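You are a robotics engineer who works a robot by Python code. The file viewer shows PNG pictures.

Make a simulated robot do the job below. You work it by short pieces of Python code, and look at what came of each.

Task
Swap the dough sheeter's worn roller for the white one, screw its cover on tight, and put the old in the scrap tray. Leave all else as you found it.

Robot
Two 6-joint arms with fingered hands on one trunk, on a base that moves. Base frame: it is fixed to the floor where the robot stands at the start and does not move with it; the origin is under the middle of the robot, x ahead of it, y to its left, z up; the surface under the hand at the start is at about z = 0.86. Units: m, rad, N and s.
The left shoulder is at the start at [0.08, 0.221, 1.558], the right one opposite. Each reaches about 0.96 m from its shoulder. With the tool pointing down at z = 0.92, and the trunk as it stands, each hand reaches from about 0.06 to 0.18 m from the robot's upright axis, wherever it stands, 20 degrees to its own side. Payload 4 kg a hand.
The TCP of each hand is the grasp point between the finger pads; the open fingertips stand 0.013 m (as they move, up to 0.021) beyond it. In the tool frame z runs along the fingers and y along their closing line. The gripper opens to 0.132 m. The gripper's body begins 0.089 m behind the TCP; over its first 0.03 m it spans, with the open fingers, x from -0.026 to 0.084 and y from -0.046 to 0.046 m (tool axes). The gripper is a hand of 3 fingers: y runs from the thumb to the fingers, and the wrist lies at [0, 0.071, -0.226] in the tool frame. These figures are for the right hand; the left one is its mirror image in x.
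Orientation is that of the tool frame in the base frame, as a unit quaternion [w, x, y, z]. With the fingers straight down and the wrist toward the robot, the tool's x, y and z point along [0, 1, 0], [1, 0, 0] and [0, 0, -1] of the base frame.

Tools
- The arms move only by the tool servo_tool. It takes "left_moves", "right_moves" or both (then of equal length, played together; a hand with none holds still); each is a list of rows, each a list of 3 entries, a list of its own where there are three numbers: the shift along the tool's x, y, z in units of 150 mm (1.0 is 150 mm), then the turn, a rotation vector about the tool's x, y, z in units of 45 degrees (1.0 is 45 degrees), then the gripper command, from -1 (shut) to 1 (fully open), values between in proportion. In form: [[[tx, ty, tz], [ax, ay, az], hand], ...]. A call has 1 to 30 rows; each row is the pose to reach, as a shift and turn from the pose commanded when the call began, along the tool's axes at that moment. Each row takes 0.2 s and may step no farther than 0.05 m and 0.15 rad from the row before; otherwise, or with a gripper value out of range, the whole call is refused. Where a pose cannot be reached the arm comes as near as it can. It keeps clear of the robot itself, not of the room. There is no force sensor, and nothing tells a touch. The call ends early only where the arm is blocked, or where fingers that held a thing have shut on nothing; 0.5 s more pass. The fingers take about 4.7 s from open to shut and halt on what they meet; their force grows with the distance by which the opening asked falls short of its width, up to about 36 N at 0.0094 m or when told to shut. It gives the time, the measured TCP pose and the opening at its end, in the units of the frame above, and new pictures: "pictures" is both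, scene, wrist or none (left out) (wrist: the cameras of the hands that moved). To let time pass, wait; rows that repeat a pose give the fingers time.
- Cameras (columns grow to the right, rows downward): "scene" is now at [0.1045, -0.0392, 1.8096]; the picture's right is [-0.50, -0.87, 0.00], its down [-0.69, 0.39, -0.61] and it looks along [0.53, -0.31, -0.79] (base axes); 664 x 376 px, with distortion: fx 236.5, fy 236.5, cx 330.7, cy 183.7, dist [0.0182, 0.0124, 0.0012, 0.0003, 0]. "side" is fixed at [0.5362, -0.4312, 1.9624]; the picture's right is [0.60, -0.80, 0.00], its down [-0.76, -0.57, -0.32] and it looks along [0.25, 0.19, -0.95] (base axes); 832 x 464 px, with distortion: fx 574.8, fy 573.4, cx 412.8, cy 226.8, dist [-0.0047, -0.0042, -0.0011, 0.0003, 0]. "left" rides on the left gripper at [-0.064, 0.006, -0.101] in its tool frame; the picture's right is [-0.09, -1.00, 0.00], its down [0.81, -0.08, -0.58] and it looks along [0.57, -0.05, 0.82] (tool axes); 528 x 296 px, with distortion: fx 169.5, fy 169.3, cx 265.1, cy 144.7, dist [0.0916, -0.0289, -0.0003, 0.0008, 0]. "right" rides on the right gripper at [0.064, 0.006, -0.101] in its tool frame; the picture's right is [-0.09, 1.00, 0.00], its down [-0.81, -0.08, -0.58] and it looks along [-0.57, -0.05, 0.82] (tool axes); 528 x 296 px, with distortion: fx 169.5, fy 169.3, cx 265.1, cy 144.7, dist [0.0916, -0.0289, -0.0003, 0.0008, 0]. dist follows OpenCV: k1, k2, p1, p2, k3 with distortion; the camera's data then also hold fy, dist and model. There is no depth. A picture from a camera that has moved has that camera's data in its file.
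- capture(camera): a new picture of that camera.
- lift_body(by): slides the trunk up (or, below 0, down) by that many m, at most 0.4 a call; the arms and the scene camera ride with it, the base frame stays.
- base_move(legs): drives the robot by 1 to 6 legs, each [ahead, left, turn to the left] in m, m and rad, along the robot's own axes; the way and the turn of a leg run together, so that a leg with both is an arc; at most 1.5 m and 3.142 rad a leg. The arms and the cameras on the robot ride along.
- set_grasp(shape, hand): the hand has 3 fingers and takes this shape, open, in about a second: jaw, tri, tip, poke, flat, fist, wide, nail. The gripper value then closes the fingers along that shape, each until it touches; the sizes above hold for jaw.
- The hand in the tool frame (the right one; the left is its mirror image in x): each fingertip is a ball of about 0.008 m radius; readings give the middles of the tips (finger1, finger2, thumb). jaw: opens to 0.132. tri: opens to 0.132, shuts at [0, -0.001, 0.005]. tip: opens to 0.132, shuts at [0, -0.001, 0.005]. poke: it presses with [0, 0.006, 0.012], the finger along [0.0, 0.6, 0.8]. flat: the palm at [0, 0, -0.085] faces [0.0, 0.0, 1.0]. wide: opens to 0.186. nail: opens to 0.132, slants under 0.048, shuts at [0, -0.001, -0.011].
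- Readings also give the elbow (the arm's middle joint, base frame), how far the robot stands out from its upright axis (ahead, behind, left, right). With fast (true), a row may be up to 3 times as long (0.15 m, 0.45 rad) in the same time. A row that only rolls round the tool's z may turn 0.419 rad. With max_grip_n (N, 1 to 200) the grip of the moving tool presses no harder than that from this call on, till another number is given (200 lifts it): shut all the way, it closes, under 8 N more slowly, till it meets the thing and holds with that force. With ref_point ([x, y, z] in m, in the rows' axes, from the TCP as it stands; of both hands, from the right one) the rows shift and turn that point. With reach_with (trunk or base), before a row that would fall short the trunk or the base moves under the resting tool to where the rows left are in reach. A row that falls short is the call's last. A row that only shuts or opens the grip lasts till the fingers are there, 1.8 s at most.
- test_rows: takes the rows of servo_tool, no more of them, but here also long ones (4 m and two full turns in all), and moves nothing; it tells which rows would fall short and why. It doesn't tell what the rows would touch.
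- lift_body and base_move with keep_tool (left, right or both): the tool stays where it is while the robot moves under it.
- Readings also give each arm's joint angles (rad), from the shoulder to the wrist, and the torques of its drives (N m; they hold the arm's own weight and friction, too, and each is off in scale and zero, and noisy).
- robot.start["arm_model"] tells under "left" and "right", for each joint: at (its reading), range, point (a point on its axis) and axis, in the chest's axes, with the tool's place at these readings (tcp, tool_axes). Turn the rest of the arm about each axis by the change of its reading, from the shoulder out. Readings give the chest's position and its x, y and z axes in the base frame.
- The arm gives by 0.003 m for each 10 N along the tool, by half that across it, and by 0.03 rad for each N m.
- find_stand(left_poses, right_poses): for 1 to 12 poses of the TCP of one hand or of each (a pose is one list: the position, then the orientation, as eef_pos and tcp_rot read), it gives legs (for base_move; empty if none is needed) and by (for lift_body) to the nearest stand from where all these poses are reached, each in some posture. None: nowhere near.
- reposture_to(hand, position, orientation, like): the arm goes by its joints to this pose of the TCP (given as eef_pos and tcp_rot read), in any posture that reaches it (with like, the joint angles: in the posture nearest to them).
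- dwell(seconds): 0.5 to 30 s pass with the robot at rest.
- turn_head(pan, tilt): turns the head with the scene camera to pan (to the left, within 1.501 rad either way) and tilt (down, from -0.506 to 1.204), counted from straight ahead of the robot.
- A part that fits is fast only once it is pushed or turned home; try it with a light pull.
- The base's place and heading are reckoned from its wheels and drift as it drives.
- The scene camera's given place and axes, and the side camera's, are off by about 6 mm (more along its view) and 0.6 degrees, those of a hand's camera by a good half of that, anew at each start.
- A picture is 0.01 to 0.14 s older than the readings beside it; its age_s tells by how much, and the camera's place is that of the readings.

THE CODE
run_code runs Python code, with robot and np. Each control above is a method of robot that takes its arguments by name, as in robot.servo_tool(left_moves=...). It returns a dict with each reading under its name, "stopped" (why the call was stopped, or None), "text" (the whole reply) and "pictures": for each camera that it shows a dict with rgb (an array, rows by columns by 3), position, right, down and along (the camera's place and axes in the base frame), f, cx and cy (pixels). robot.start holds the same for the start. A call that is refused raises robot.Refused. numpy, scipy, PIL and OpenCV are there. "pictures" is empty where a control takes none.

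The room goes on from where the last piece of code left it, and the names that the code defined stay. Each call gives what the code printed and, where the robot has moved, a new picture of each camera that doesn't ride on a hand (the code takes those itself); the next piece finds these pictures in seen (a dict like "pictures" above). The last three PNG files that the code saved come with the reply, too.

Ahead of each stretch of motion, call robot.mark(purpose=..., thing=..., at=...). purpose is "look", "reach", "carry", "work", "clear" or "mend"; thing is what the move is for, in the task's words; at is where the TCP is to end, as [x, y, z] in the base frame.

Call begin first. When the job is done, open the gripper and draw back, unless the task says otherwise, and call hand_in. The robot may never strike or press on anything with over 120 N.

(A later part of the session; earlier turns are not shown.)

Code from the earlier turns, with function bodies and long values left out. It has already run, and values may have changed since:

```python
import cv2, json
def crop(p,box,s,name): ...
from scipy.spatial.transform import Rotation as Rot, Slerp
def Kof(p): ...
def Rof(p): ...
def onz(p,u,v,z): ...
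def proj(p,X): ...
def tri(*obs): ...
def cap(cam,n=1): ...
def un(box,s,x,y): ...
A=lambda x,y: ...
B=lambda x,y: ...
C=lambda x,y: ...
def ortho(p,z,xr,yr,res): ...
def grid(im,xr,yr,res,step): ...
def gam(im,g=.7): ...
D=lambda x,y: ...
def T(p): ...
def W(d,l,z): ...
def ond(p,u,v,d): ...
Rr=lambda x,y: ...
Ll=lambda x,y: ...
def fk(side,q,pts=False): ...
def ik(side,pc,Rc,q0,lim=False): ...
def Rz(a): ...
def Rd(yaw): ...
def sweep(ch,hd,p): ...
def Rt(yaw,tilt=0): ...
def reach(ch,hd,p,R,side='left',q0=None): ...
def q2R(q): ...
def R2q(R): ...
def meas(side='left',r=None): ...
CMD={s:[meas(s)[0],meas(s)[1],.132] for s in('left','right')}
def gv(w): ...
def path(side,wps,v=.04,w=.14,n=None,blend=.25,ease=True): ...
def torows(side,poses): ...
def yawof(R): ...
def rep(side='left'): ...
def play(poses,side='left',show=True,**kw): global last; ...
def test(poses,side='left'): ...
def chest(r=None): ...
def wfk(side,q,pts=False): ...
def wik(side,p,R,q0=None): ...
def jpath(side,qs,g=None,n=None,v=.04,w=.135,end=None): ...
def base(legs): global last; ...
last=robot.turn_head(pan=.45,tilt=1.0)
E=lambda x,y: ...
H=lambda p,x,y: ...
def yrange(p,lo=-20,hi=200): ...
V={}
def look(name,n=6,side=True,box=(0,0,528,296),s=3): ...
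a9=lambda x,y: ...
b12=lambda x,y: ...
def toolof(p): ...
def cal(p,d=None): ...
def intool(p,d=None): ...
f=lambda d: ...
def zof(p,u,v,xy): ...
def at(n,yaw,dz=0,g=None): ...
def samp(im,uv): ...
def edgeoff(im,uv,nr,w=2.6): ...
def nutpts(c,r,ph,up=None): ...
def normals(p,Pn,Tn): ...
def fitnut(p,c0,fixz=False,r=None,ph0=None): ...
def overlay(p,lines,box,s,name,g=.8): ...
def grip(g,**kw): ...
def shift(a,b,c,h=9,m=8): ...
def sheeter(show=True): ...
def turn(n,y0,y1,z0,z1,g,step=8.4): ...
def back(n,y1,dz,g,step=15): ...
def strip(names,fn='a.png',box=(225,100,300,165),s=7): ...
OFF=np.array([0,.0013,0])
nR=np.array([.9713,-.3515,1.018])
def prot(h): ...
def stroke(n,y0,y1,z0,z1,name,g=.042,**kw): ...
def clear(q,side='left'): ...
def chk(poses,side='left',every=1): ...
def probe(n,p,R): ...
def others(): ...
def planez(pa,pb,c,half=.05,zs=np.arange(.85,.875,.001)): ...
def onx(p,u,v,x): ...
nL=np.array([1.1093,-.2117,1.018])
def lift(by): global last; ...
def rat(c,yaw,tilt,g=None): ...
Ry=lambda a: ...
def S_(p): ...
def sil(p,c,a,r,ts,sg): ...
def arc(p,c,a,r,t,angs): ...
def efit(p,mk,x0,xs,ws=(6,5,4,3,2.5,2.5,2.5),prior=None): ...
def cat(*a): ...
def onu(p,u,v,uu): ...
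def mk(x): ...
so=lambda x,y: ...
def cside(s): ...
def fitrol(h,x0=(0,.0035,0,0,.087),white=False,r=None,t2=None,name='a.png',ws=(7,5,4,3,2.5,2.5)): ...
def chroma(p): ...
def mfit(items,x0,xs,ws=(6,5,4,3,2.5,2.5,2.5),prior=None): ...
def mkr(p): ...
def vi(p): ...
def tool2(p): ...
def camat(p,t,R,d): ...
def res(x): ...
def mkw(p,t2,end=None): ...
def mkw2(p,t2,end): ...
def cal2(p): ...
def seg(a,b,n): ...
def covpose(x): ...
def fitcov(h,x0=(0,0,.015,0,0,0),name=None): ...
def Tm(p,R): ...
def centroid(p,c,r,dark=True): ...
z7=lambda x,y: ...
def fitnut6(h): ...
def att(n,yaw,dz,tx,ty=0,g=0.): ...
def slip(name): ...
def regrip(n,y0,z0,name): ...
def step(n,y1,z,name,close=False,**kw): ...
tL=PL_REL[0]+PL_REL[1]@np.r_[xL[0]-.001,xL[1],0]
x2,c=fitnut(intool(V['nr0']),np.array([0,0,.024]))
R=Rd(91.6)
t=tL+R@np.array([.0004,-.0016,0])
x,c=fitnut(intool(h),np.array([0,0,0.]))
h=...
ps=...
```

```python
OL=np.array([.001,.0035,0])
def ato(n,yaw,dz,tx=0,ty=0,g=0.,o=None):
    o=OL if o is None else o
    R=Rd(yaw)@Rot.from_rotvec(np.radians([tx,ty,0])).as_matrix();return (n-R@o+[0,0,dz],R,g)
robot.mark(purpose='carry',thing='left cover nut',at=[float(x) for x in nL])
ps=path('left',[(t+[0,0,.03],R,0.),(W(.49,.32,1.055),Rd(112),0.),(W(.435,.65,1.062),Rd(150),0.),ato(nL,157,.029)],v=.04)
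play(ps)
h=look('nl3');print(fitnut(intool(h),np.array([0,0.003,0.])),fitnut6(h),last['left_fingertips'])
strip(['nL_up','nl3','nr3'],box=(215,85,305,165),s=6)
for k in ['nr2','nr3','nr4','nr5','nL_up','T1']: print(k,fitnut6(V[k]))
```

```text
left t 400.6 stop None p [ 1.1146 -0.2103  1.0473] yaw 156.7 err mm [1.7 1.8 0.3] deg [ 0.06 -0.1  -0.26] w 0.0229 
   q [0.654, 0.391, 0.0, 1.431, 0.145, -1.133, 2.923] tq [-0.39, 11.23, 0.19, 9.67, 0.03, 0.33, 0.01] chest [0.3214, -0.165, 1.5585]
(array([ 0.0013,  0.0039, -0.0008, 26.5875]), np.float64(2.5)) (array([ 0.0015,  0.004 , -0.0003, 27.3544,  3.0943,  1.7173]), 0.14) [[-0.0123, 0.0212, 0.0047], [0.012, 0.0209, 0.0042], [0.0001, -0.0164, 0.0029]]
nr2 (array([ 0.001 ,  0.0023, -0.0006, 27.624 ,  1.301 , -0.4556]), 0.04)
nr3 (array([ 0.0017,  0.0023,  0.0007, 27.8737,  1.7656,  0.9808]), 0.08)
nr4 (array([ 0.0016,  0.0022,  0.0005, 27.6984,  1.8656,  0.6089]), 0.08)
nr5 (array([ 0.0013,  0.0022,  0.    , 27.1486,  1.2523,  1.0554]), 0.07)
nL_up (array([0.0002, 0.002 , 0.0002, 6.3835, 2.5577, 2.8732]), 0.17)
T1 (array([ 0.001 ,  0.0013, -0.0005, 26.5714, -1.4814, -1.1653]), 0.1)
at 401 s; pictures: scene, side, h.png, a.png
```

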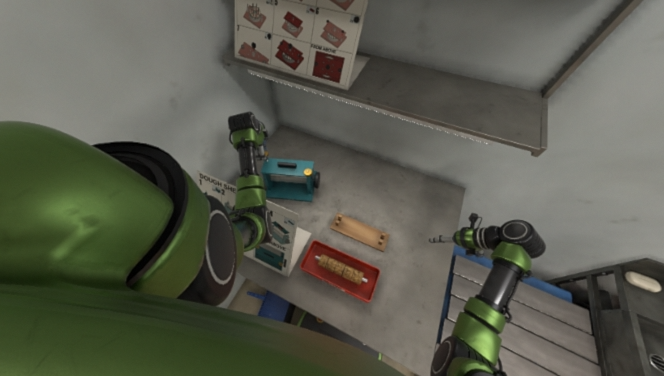

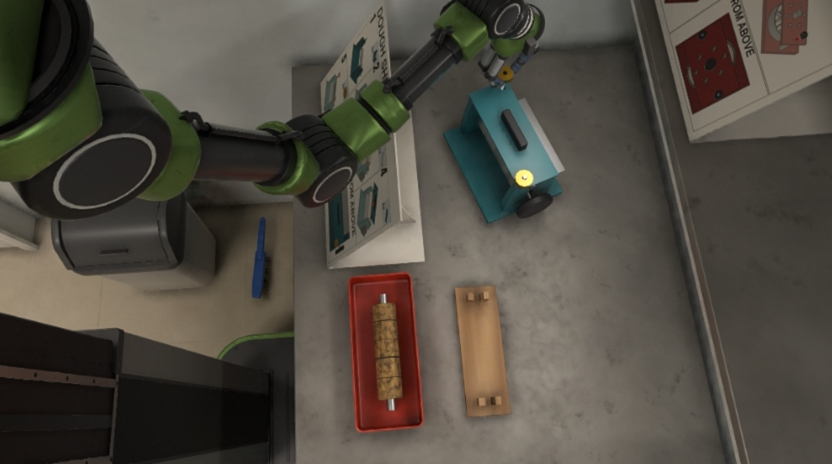

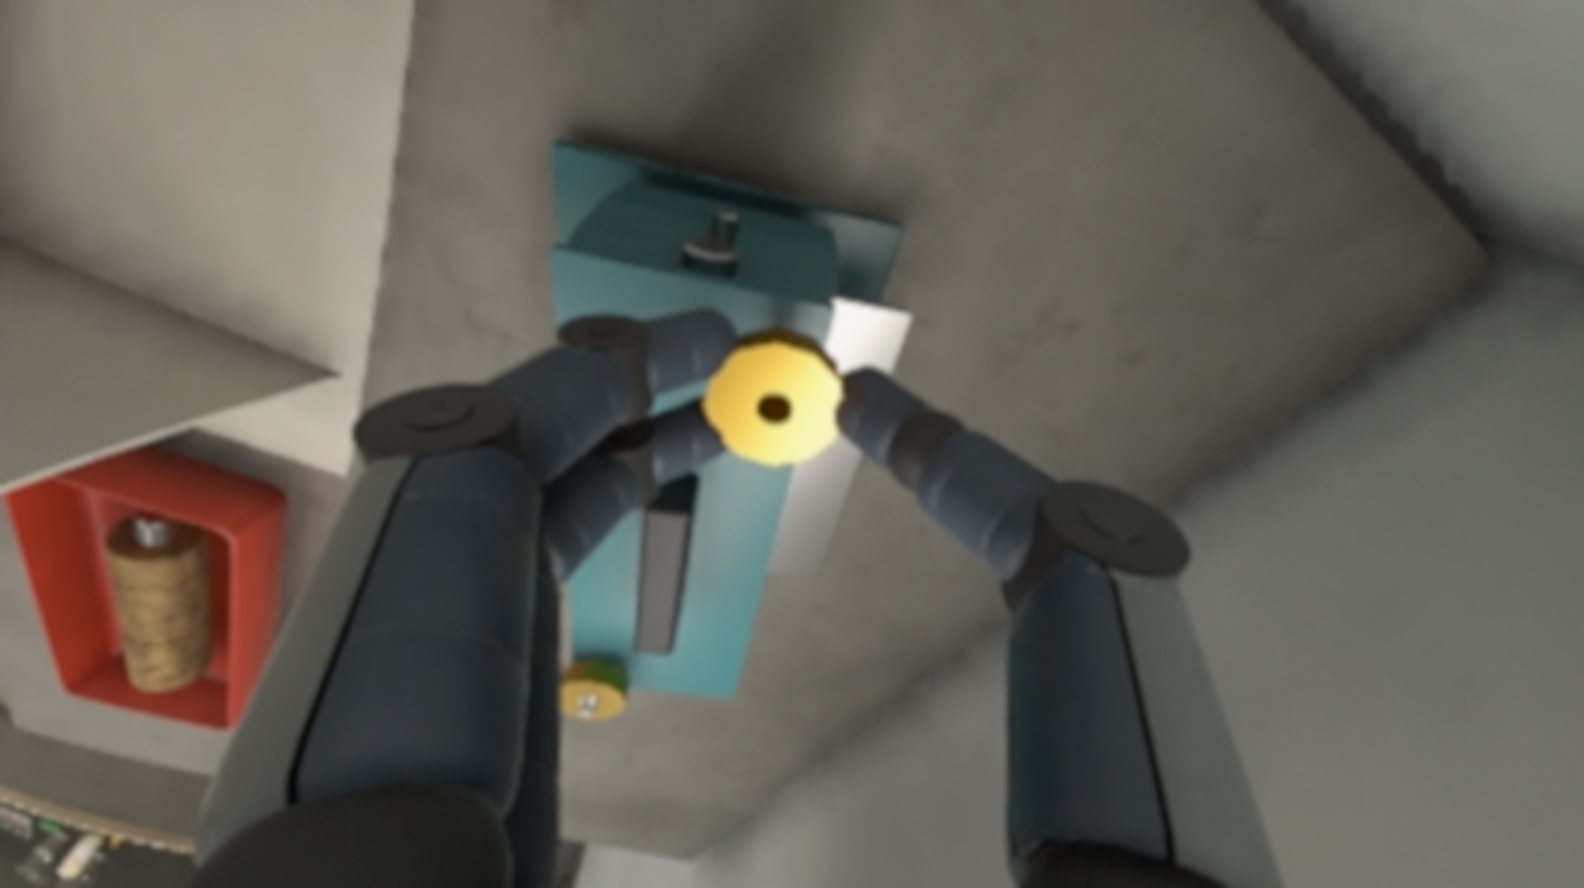

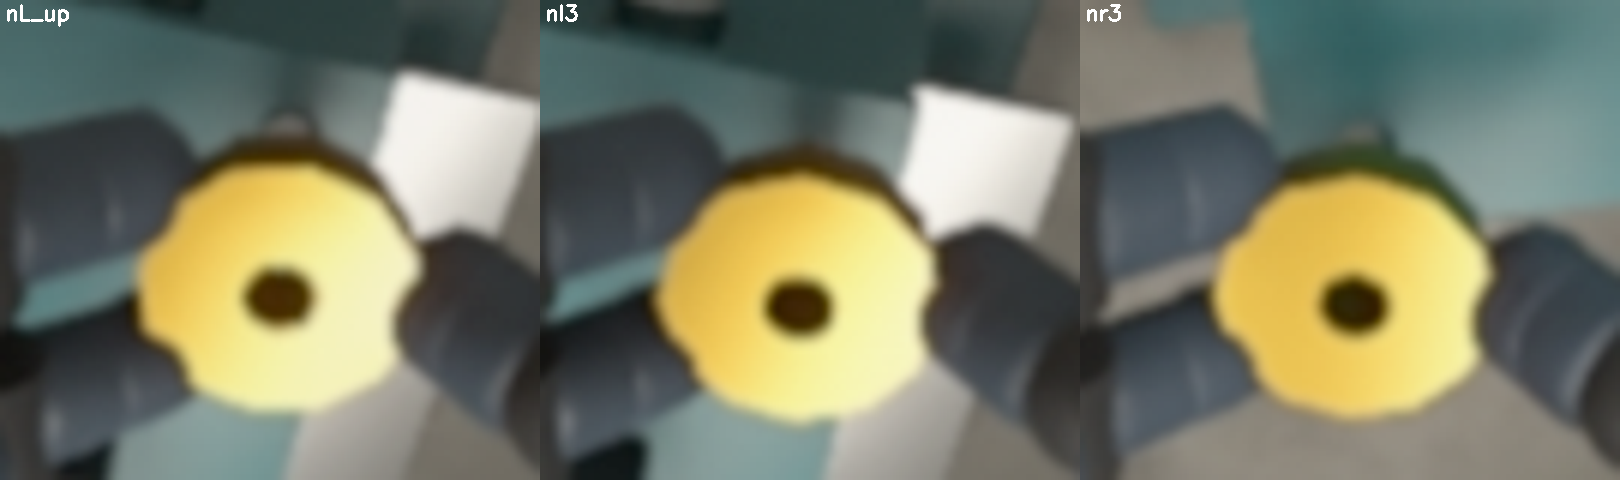

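```python
def world(h):
    t,R=tool2(h);q=intool(h);q=dict(q);q['position']=t+R@q['position']
    for k in ('right','down','along'): q[k]=R@q[k]
    return q
for k in ['Lc1','Lc2','Lc3','Lc4','Lc5','Lc6','Lc7','Lc8','Lc9','nL_up','nl3']:
    h=V[k];t_,R_=tool2(h);x,_=fitnut(intool(h),np.array([0,.002,0.]))
    print(k,round(yawof(R_)%360,1),np.round((t_+R_@x[:3]-nL)*1e3,1))
strip(['Lc2','Lc5','Lc8','Lc9','nL_up','nl3'],box=(165,20,325,165),s=3.3)
```

```text
Lc1 158.0 [-0.5 -1.3 -1.4]
Lc2 158.2 [-0.5 -1.  -1.1]
Lc3 158.0 [ 0.4 -1.  -0.5]
Lc4 157.8 [-0.  -1.4  0.7]
Lc5 157.8 [-0.2 -1.6  0.9]
Lc6 158.4 [-0.8 -1.3  1.1]
Lc7 158.0 [ 0.  -1.3  0.7]
Lc8 158.0 [-0.7 -1.   2.7]
Lc9 157.8 [-0.4 -1.2  5.2]
nL_up 157.7 [-1.   1.  31.9]
nl3 156.8 [ 1.3  1.4 29.8]
at 401 s; pictures: a.png
```

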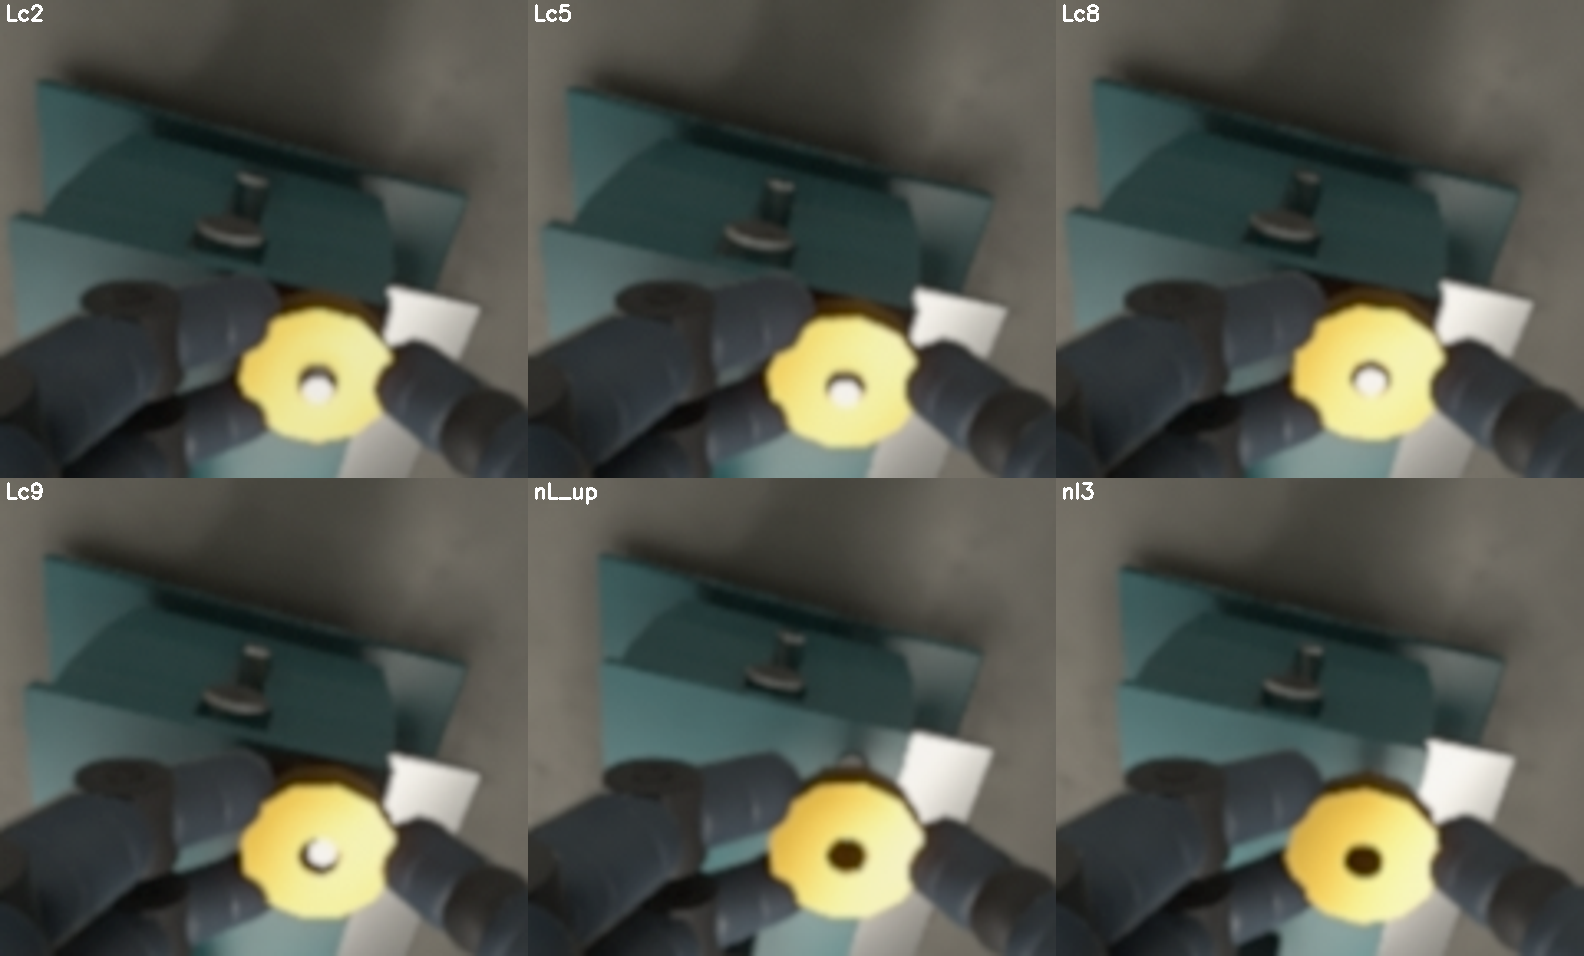

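```python
sL=nL+np.array([-.0003,-.0012,0])
cL=nL+np.array([-.0006,-.0015,0])
play([ato(cL,157,z,-1.5,-.3) for z in (.025,.0215)])
h=look('nl4');t_,R_=tool2(h);x,_=fitnut(intool(h),np.array([0,.004,0.]))
print(x,np.round((t_+R_@x[:3]-sL)*1e3,1),fitnut6(h))
def corner(h,uv):
    g=cv2.cvtColor(h['rgb'],cv2.COLOR_RGB2GRAY).astype(np.float32);c=np.array([[uv]],np.float32)
    return cv2.cornerSubPix(g,c,(4,4),(-1,-1),(3,40,.001))[0,0]
u9=corner(V['Lc9'],(310,110));uu=corner(V['nL_up'],(305,102));u3=corner(V['nl3'],(303,105))
print(u9,uu,u3)
for z in (.93,.95,.97,.99):
    P9=onz(world(V['Lc9']),*u9,z);row=[]
    for k in ['Lc2','Lc5','Lc8','nL_up','nl3','nl4']:
        w_=world(V[k]);u=corner(V[k],tuple(proj(w_,[P9])[0]));row.append(np.round((onz(w_,*u,z)-P9)[:2]*1e3,1))
    print(z,row)
```

```text
left t 401.5 stop None p [ 1.1125 -0.2122  1.0401] yaw 156.8 err mm [0.2 1.4 0.7] deg [-0.26  0.1  -0.16] w 0.0229 
   q [0.648, 0.403, 0.0, 1.393, 0.136, -1.136, 2.929] tq [-0.01, 11.53, 0.07, 9.45, 0.11, 0.36, -0.01] chest [0.3213, -0.1652, 1.5585]
[ 0.0013  0.0039 -0.0008 26.6447] [-0.5  0.1 22. ] (array([ 0.0015,  0.004 , -0.0004, 27.4299,  2.8358,  1.6155]), 0.17)
[309.7954 109.7334] [305.1542 102.1556] [303.2056 104.4901]
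0.93 [array([-1.,  1.]), array([-0.5, -0.1]), array([-1.2,  0.3]), array([-1.8,  1.3]), array([-0.6,  1. ]), array([-1.3,  0.5])]
0.95 [array([-1. ,  1.3]), array([-0.4,  0.2]), array([-1. ,  0.3]), array([-1.4,  0.1]), array([ 0.3, -0.1]), array([-0.4, -0.5])]
0.97 [array([-0.9,  1.5]), array([-0.3,  0.5]), array([-0.9,  0.4]), array([-0.9, -1. ]), array([ 1.1, -1.1]), array([ 0.4, -1.5])]
0.99 [array([-0.9,  1.8]), array([-0.2,  0.9]), array([-0.8,  0.4]), array([-0.4, -2.2]), array([ 2. , -2.2]), array([ 1.3, -2.5])]
at 402 s; pictures: scene, side, h.png
```

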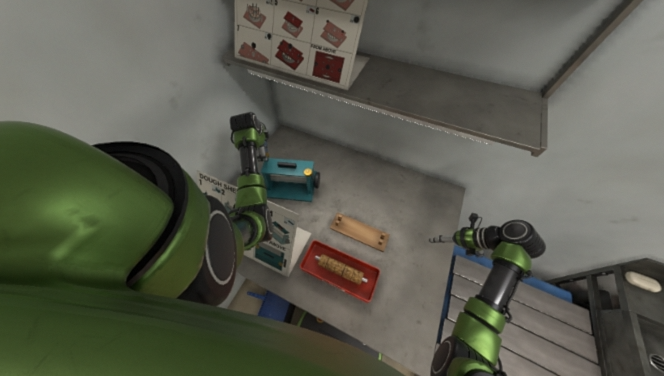

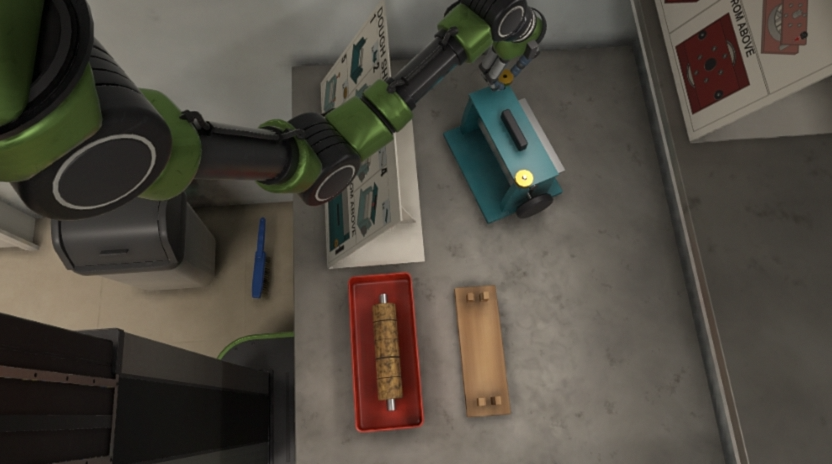

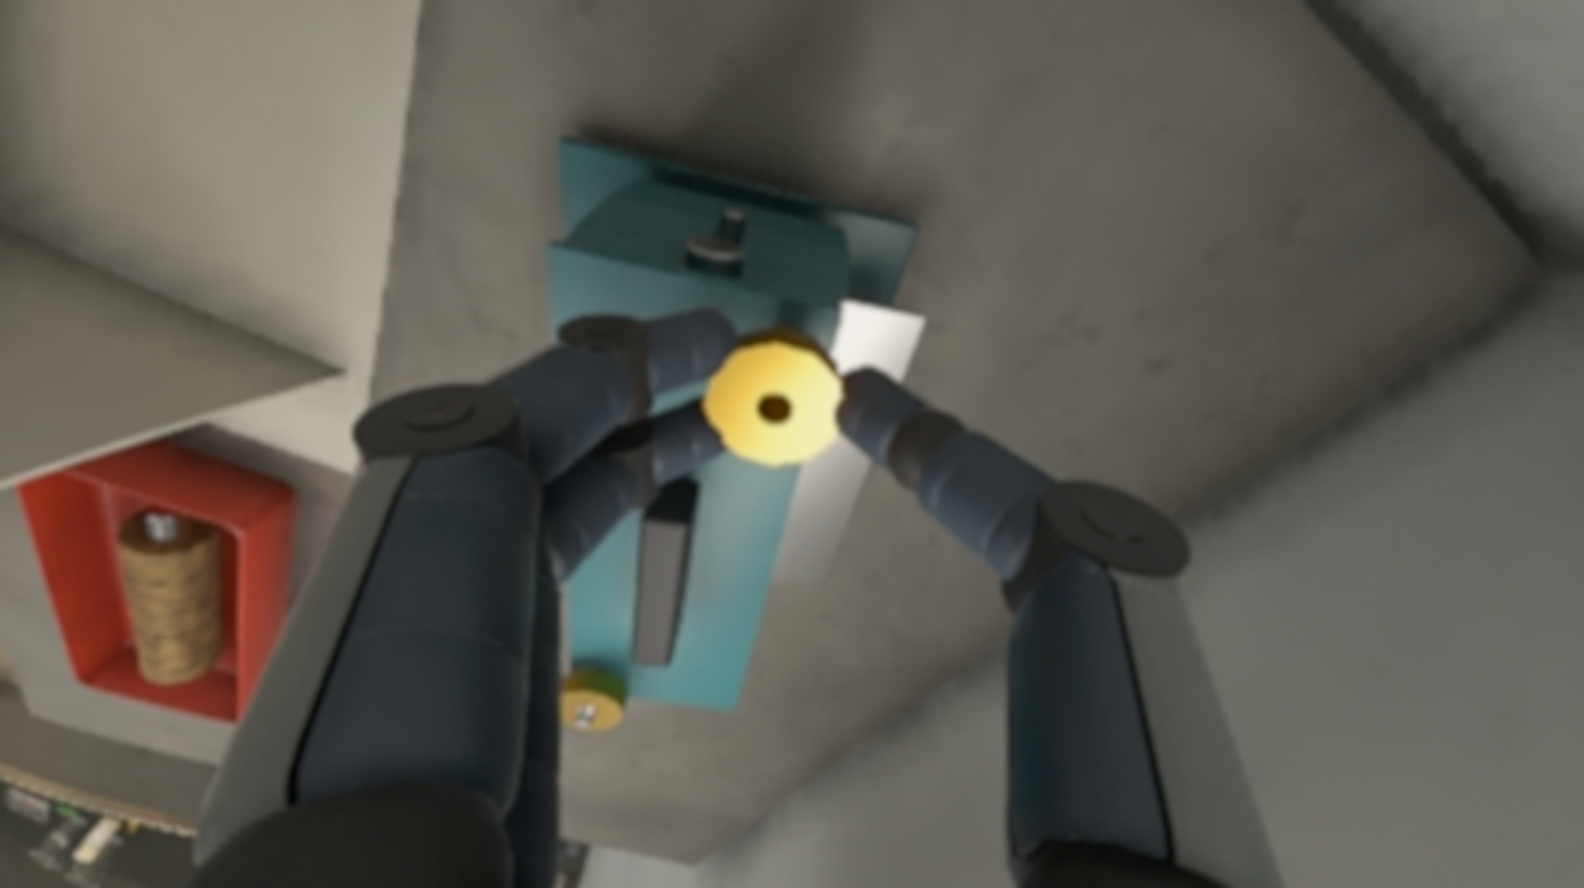

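```python
cL=nL+np.array([-.0004,-.0015,0])
play([ato(cL,157,z,-1.5,-.3) for z in (.019,.0165,.014)])
h=look('nl5');t_,R_=tool2(h);x,_=fitnut(intool(h),np.array([0,.004,0.]));x6=fitnut6(h)
print(x,np.round((t_+R_@x[:3]-sL)*1e3,1),x6)
if x[2]>-.002 and (meas()[0]-CMD['left'][0])[2]<.0016 and abs(x6[0][4]-2.8)<2.5 and abs(x6[0][5]-1.6)<2.5:
    play([ato(cL,157,z,-1.5,-.3) for z in (.011,.008,.005,.003,.0015)])
    h=look('nl6');t_,R_=tool2(h);x,_=fitnut(intool(h),np.array([0,.004,0.]));x6=fitnut6(h)
    print(x,np.round((t_+R_@x[:3]-sL)*1e3,1),x6,prot(h),prot(V['nr5']),prot(V['Lc9']))
    strip(['nl5','nl6','nr5'])
print(sheeter())
```

```text
left t 402.5 stop None p [ 1.1134 -0.2121  1.032 ] yaw 156.8 err mm [0.9 1.5 0.1] deg [-0.26  0.1  -0.16] w 0.0229 
   q [0.649, 0.401, 0.0, 1.377, 0.138, -1.115, 2.925] tq [-0.26, 11.37, 0.01, 9.33, 0.09, 0.35, 0.02] chest [0.3212, -0.1651, 1.5585]
[ 0.0012  0.0035 -0.001  26.9922] [ 1.3  1.5 15. ] (array([ 0.0018,  0.0037,  0.0001, 27.8839,  2.4952,  2.2702]), 0.16)
left t 403.9 stop None p [ 1.1137 -0.2135  1.0201] yaw 156.8 err mm [1.2 0.1 0.7] deg [-0.26  0.1  -0.16] w 0.0227 
   q [0.648, 0.4, 0.0, 1.344, 0.14, -1.082, 2.92] tq [0.13, 12.25, 0.05, 9.03, -0.15, 0.48, -0.01] chest [0.3221, -0.1645, 1.5586]
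[ 0.0015  0.0035 -0.0007 27.999 ] [1.  0.2 2.8] (array([ 0.0015,  0.0036, -0.0007, 28.7799,  1.4304,  0.6538]), 0.14) (array([ 1.5,  3.6, -0.7]), 0.0, 28.3) (array([ 1.2,  2.2, -0.2]), 0.11, 26.7) (array([ 0.3,  1.9, -0.3]), -2.86, 8.3)
sheeter shift mm {'FR': (array([0.2, 0.2]), 1.0), 'BR': (array([0., 0.]), 1.0), 'FL': (array([0.3, 0.6]), 0.99)}
{'FR': (array([0.2, 0.2]), 1.0), 'BR': (array([0., 0.]), 1.0), 'FL': (array([0.3, 0.6]), 0.99)}
at 404 s; pictures: scene, side, h.png, a.png
```

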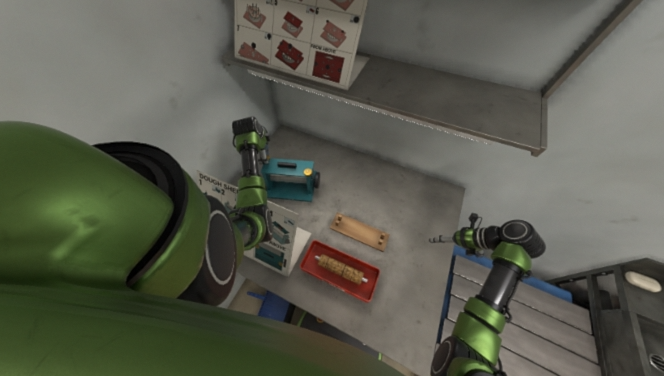

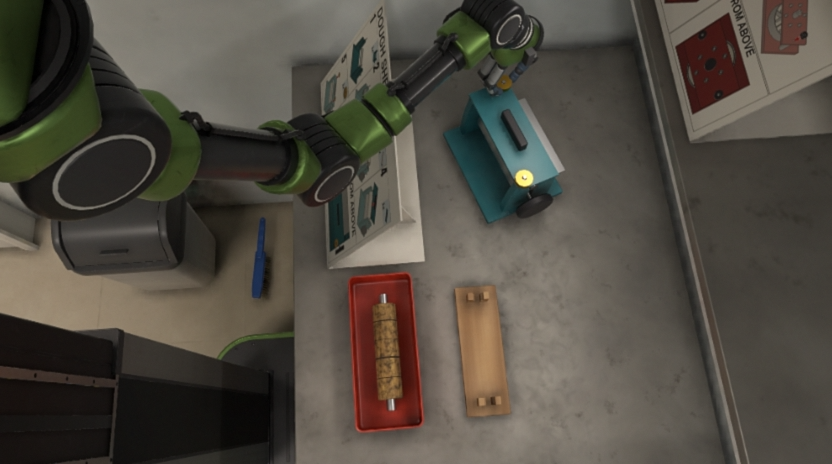

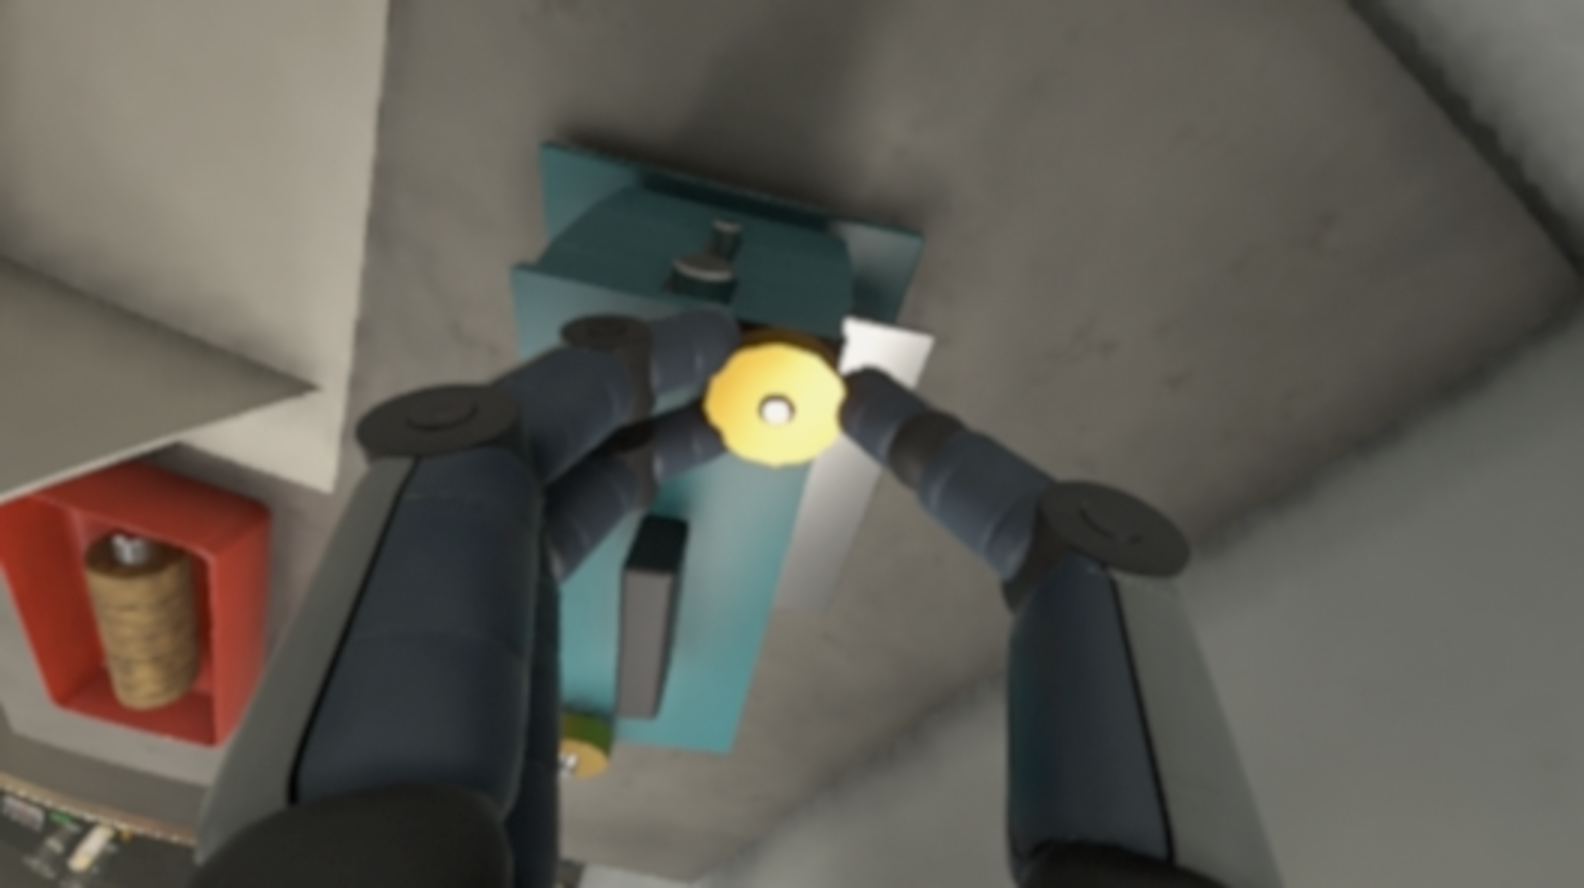

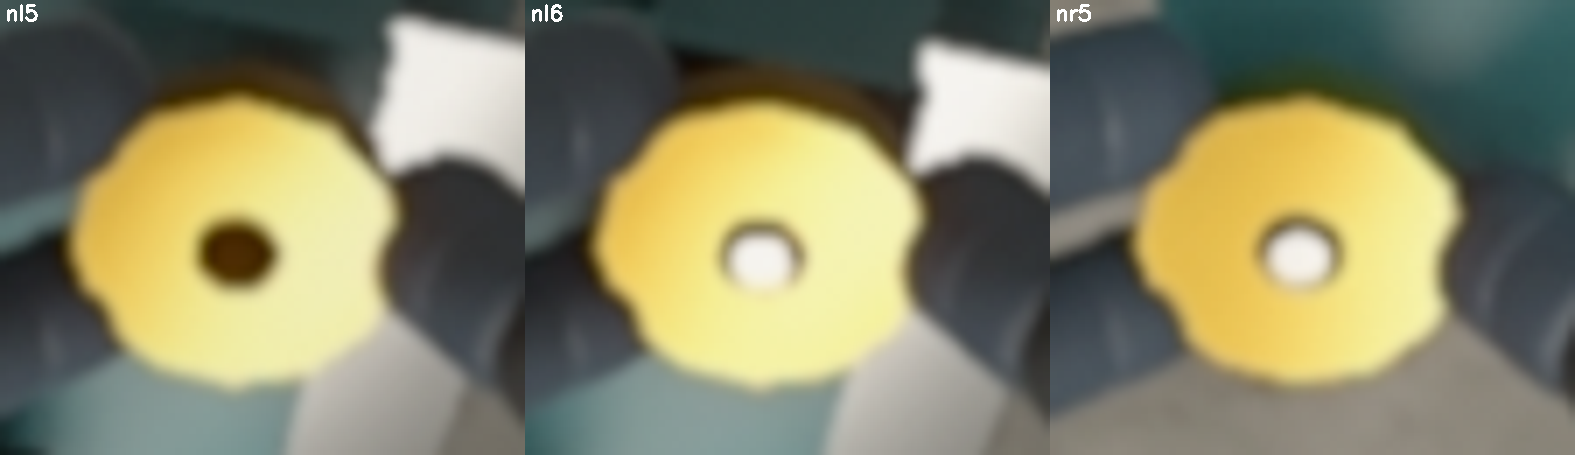

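```python
for k in ['Lc3o','Lc5o','Lc7o','Lc9o']:
    h=V[k];t_,R_=tool2(h);x,_=fitnut(intool(h),np.array([0,.002,0.]))
    print(k,round(yawof(R_)%360,1),np.round((t_+R_@x[:3]-nL)*1e3,1),np.round(V[k]['cmd'][0][2]-nL[2],4),prot(h))
robot.mark(purpose='work',thing='left cover nut',at=[float(x) for x in nL])
k=17;wt=np.ones(k);wt[0]=wt[-1]=.6;u=np.cumsum(wt)/wt.sum()
ps=[ato(cL+(nL-cL)*a,157+(31-157)*a,.0015-.0009*a,-1.5*max(0,1-2*a),-.3*max(0,1-2*a),o=OL+np.array([0,-.0005,0])*a) for a in u]
chk(ps,every=8);r=test(ps)
if 'every row' in r['text']:
    play(ps);h=look('U1');print(prot(h),prot(V['T1']),fitnut6(h));print(sheeter())
    strip(['nl6','U1','T1'])
```

```text
Lc3o 30.8 [-0.4  1.4 -1.7] 0.0004 (array([1.5, 2. , 1.8]), 3.89, 17.4)
Lc5o 30.8 [-0.   0.8 -0.8] 0.001 (array([1.5, 1.8, 1.8]), 3.04, 0.1)
Lc7o 31.0 [-0.5  1.2  0.7] 0.0017 (array([1.4, 2.2, 1.4]), 2.15, 25.2)
Lc9o 31.0 [-0.3  1.   1.6] 0.0025 (array([0.9, 1.5, 1.2]), 1.13, 10.0)
0 tcp [0.43  0.692 1.019] q [ 0.65  0.41  1.32  0.19 -1.08  2.83] mg 0.17 clr [0.035 0.104 0.099] 
8 tcp [0.43  0.689 1.019] q [ 0.74  0.56  1.06  0.69 -1.54  1.7 ] mg 0.47 clr [0.052 0.095 0.082] 
16 tcp [0.427 0.688 1.019] q [ 0.7   0.86  0.53  0.46 -1.93  0.74] mg 0.08 clr [0.112 0.046 0.059] 
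min clear card,shelf,wall [0.035 0.046 0.059]
every row is in reach
left fingertips at the last pose, as now bent (base frame): [[1.131, -0.213, 1.014], [1.119, -0.192, 1.014], [1.092, -0.222, 1.015]]
left t 407.9 stop None p [ 1.1072 -0.2132  1.0208] yaw 31.0 err mm [-0.   0.9  2.2] deg [-0.3   0.17  0.02] w 0.0227 
   q [0.702, 0.836, 0.0, 0.586, 0.466, -1.955, 0.75] tq [0.34, 14.6, 0.28, 7.93, -0.16, -0.24, 0.1] chest [0.3225, -0.1646, 1.5586]
(array([2.2, 2.7, 0.8]), 1.22, 25.7) (array([2.1, 1.3, 1.3]), 1.4, 26.9) (array([ 0.0018,  0.0027,  0.    , 25.2938, -0.0782, -0.2729]), 0.09)
sheeter shift mm {'FR': (array([0.2, 0.2]), 1.0), 'BR': (array([0., 0.]), 1.0), 'FL': (array([0.6, 0.7]), 0.99)}
{'FR': (array([0.2, 0.2]), 1.0), 'BR': (array([0., 0.]), 1.0), 'FL': (array([0.6, 0.7]), 0.99)}
at 408 s; pictures: scene, side, h.png, a.png
```

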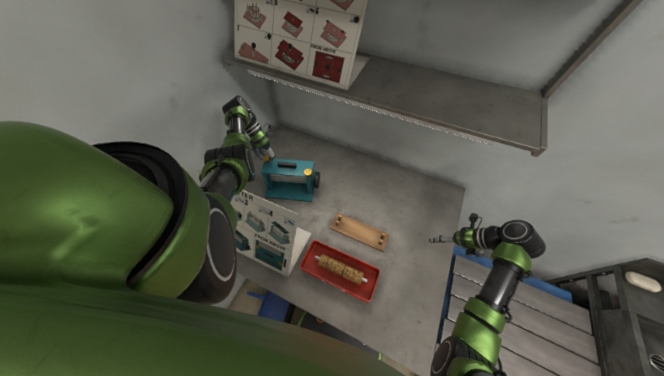

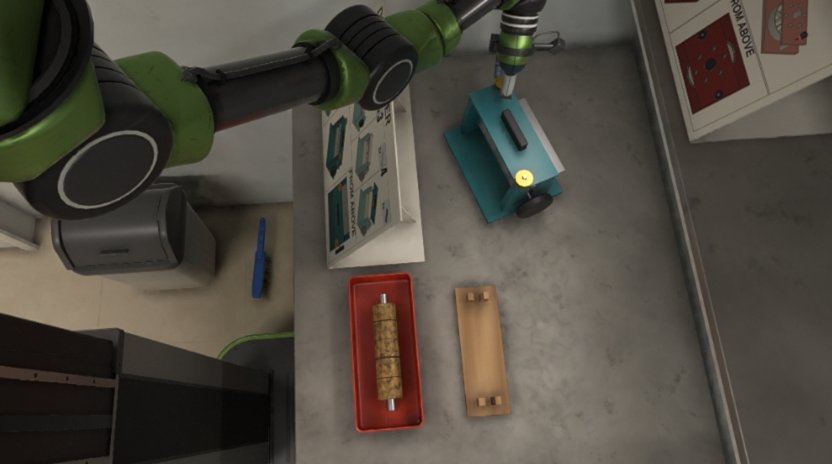

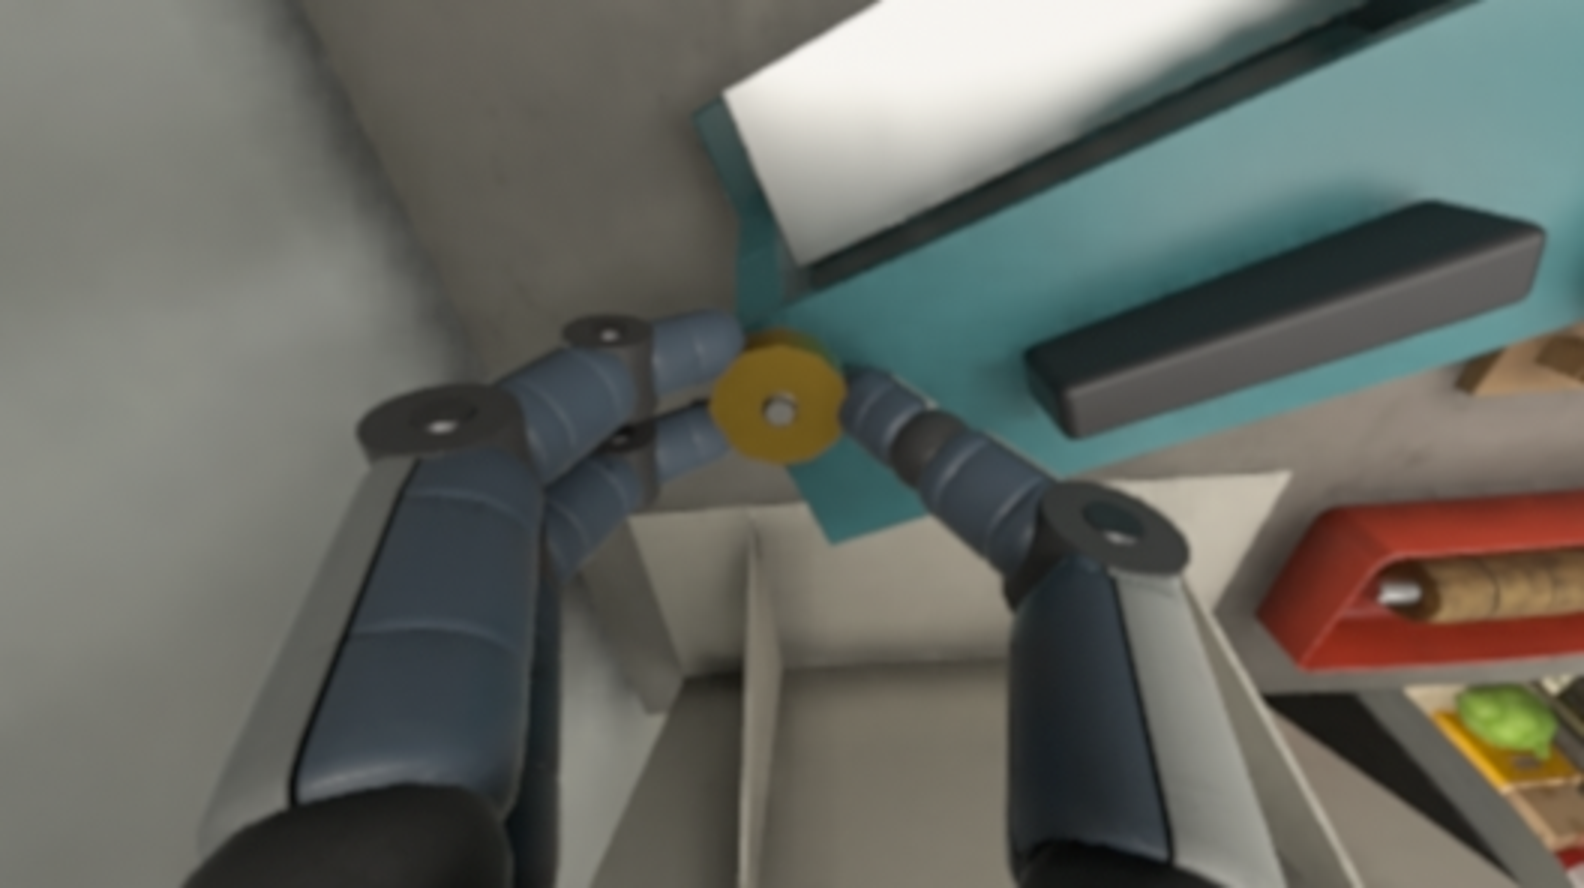

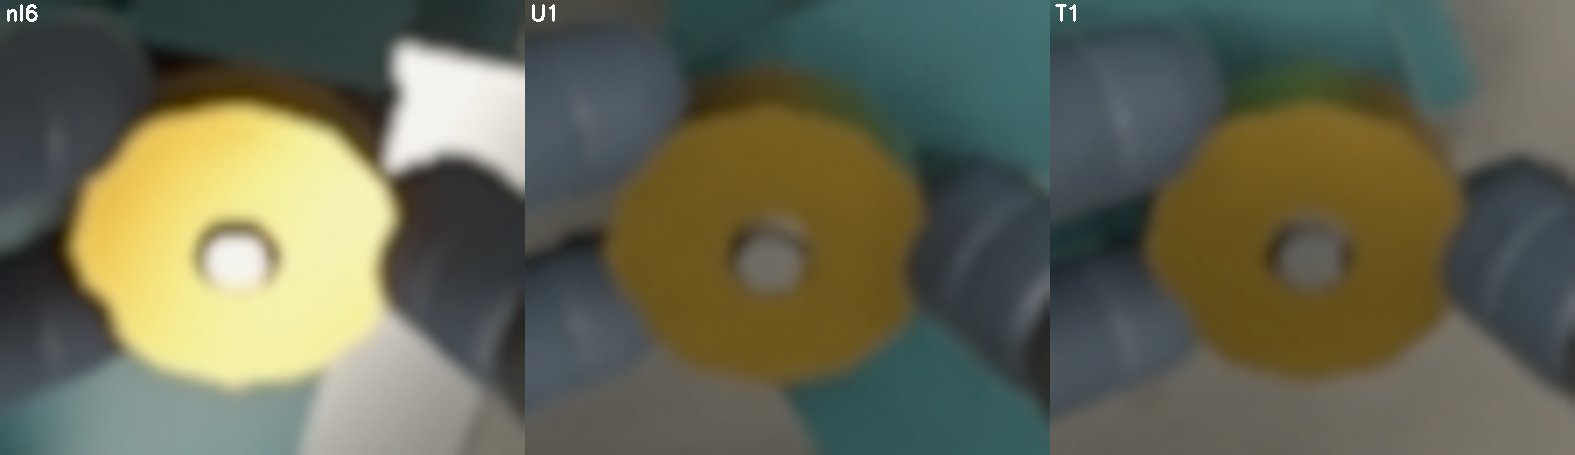

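```python
totL=123.4
def moved(): 
    o=sheeter(False);return any(v[1]>=.95 and np.abs(v[0]).max()>2 for v in o.values()),o
for i in range(2,5):
    z0=.0028-.0005*(i-2)
    h=stroke(nL,157,31,z0,z0-.001,'U%d'%i)
    sl=slip('U%d'%i);totL+=126+sl;m,o=moved();print('slip',round(sl,1),'tot',round(totL),o,np.round((meas()[0]-CMD['left'][0])*1e3,1))
    if last['stopped'] or abs(sl)>8 or m: break
strip(['U1','U2','U3','U4'][:i])
```

```text
U2 open (array([2.2, 1.3, 1.4]), 0.94, 1.9) err [0.6 1.4 1. ]
left t 416.7 stop None p [ 1.1099 -0.2136  1.0203] yaw 30.7 err mm [ 1.7 -1.2  0.5] deg [-0.36  0.07 -0.33] w 0.023 
   q [0.703, 0.833, 0.0, 0.593, 0.463, -1.96, 0.745] tq [1.24, 13.78, 0.16, 7.02, -0.8, -0.84, 0.27] chest [0.3226, -0.1668, 1.5579]
U2 (array([2.6, 1.2, 1.8]), 1.98, 1.6) [[-0.0124, 0.0172, 0.0056], [0.012, 0.02, 0.0049], [0.0003, -0.0202, 0.003]]
slip -0.3 tot 249 {'FR': (array([0., 0.]), 1.0), 'BR': (array([0., 0.]), 1.0), 'FL': (array([0.3, 0.6]), 0.99)} [ 1.7 -1.2  0.5]
U3 open (array([1.5, 1.8, 0.5]), 1.57, 8.9) err [ 0.3  1.5 -0.1]
left t 425.2 stop None p [ 1.1094 -0.2133  1.0197] yaw 30.8 err mm [ 1.2 -0.9  0.4] deg [-0.51  0.03 -0.23] w 0.0244 
   q [0.705, 0.836, 0.0, 0.586, 0.466, -1.957, 0.744] tq [0.98, 13.71, 0.31, 6.39, -0.71, -0.87, 0.28] chest [0.3246, -0.1653, 1.5583]
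U3 (array([2.3, 0.9, 1.4]), 2.4, 7.5) [[-0.0117, 0.0171, 0.005], [0.012, 0.0192, 0.0043], [0.0008, -0.0198, 0.003]]
slip -1.4 tot 374 {'FR': (array([0., 0.]), 1.0), 'BR': (array([0., 0.]), 1.0), 'FL': (array([0.3, 0.6]), 0.99)} [ 1.2 -0.9  0.4]
U4 open (array([1.3, 1.6, 0.9]), 2.11, 13.1) err [1.5 0.9 0. ]
left t 434.0 stop None p [ 1.1091 -0.2131  1.0184] yaw 30.8 err mm [ 0.9 -0.7 -0.4] deg [-0.3   0.17 -0.23] w 0.0243 
   q [0.703, 0.841, 0.0, 0.572, 0.463, -1.951, 0.742] tq [1.18, 14.64, 0.1, 7.93, -0.59, -0.36, 0.2] chest [0.3223, -0.1651, 1.559]
U4 (array([1.9, 1.6, 1.1]), 2.91, 13.1) [[-0.0117, 0.0179, 0.0046], [0.0119, 0.0186, 0.0048], [-0.0004, -0.0202, 0.0036]]
slip 0.0 tot 500 {'FR': (array([0.2, 0.2]), 1.0), 'BR': (array([0., 0.]), 1.0), 'FL': (array([0.6, 0.7]), 0.99)} [ 0.9 -0.7 -0.4]
at 434 s; pictures: scene, side, h.png, a.png
```

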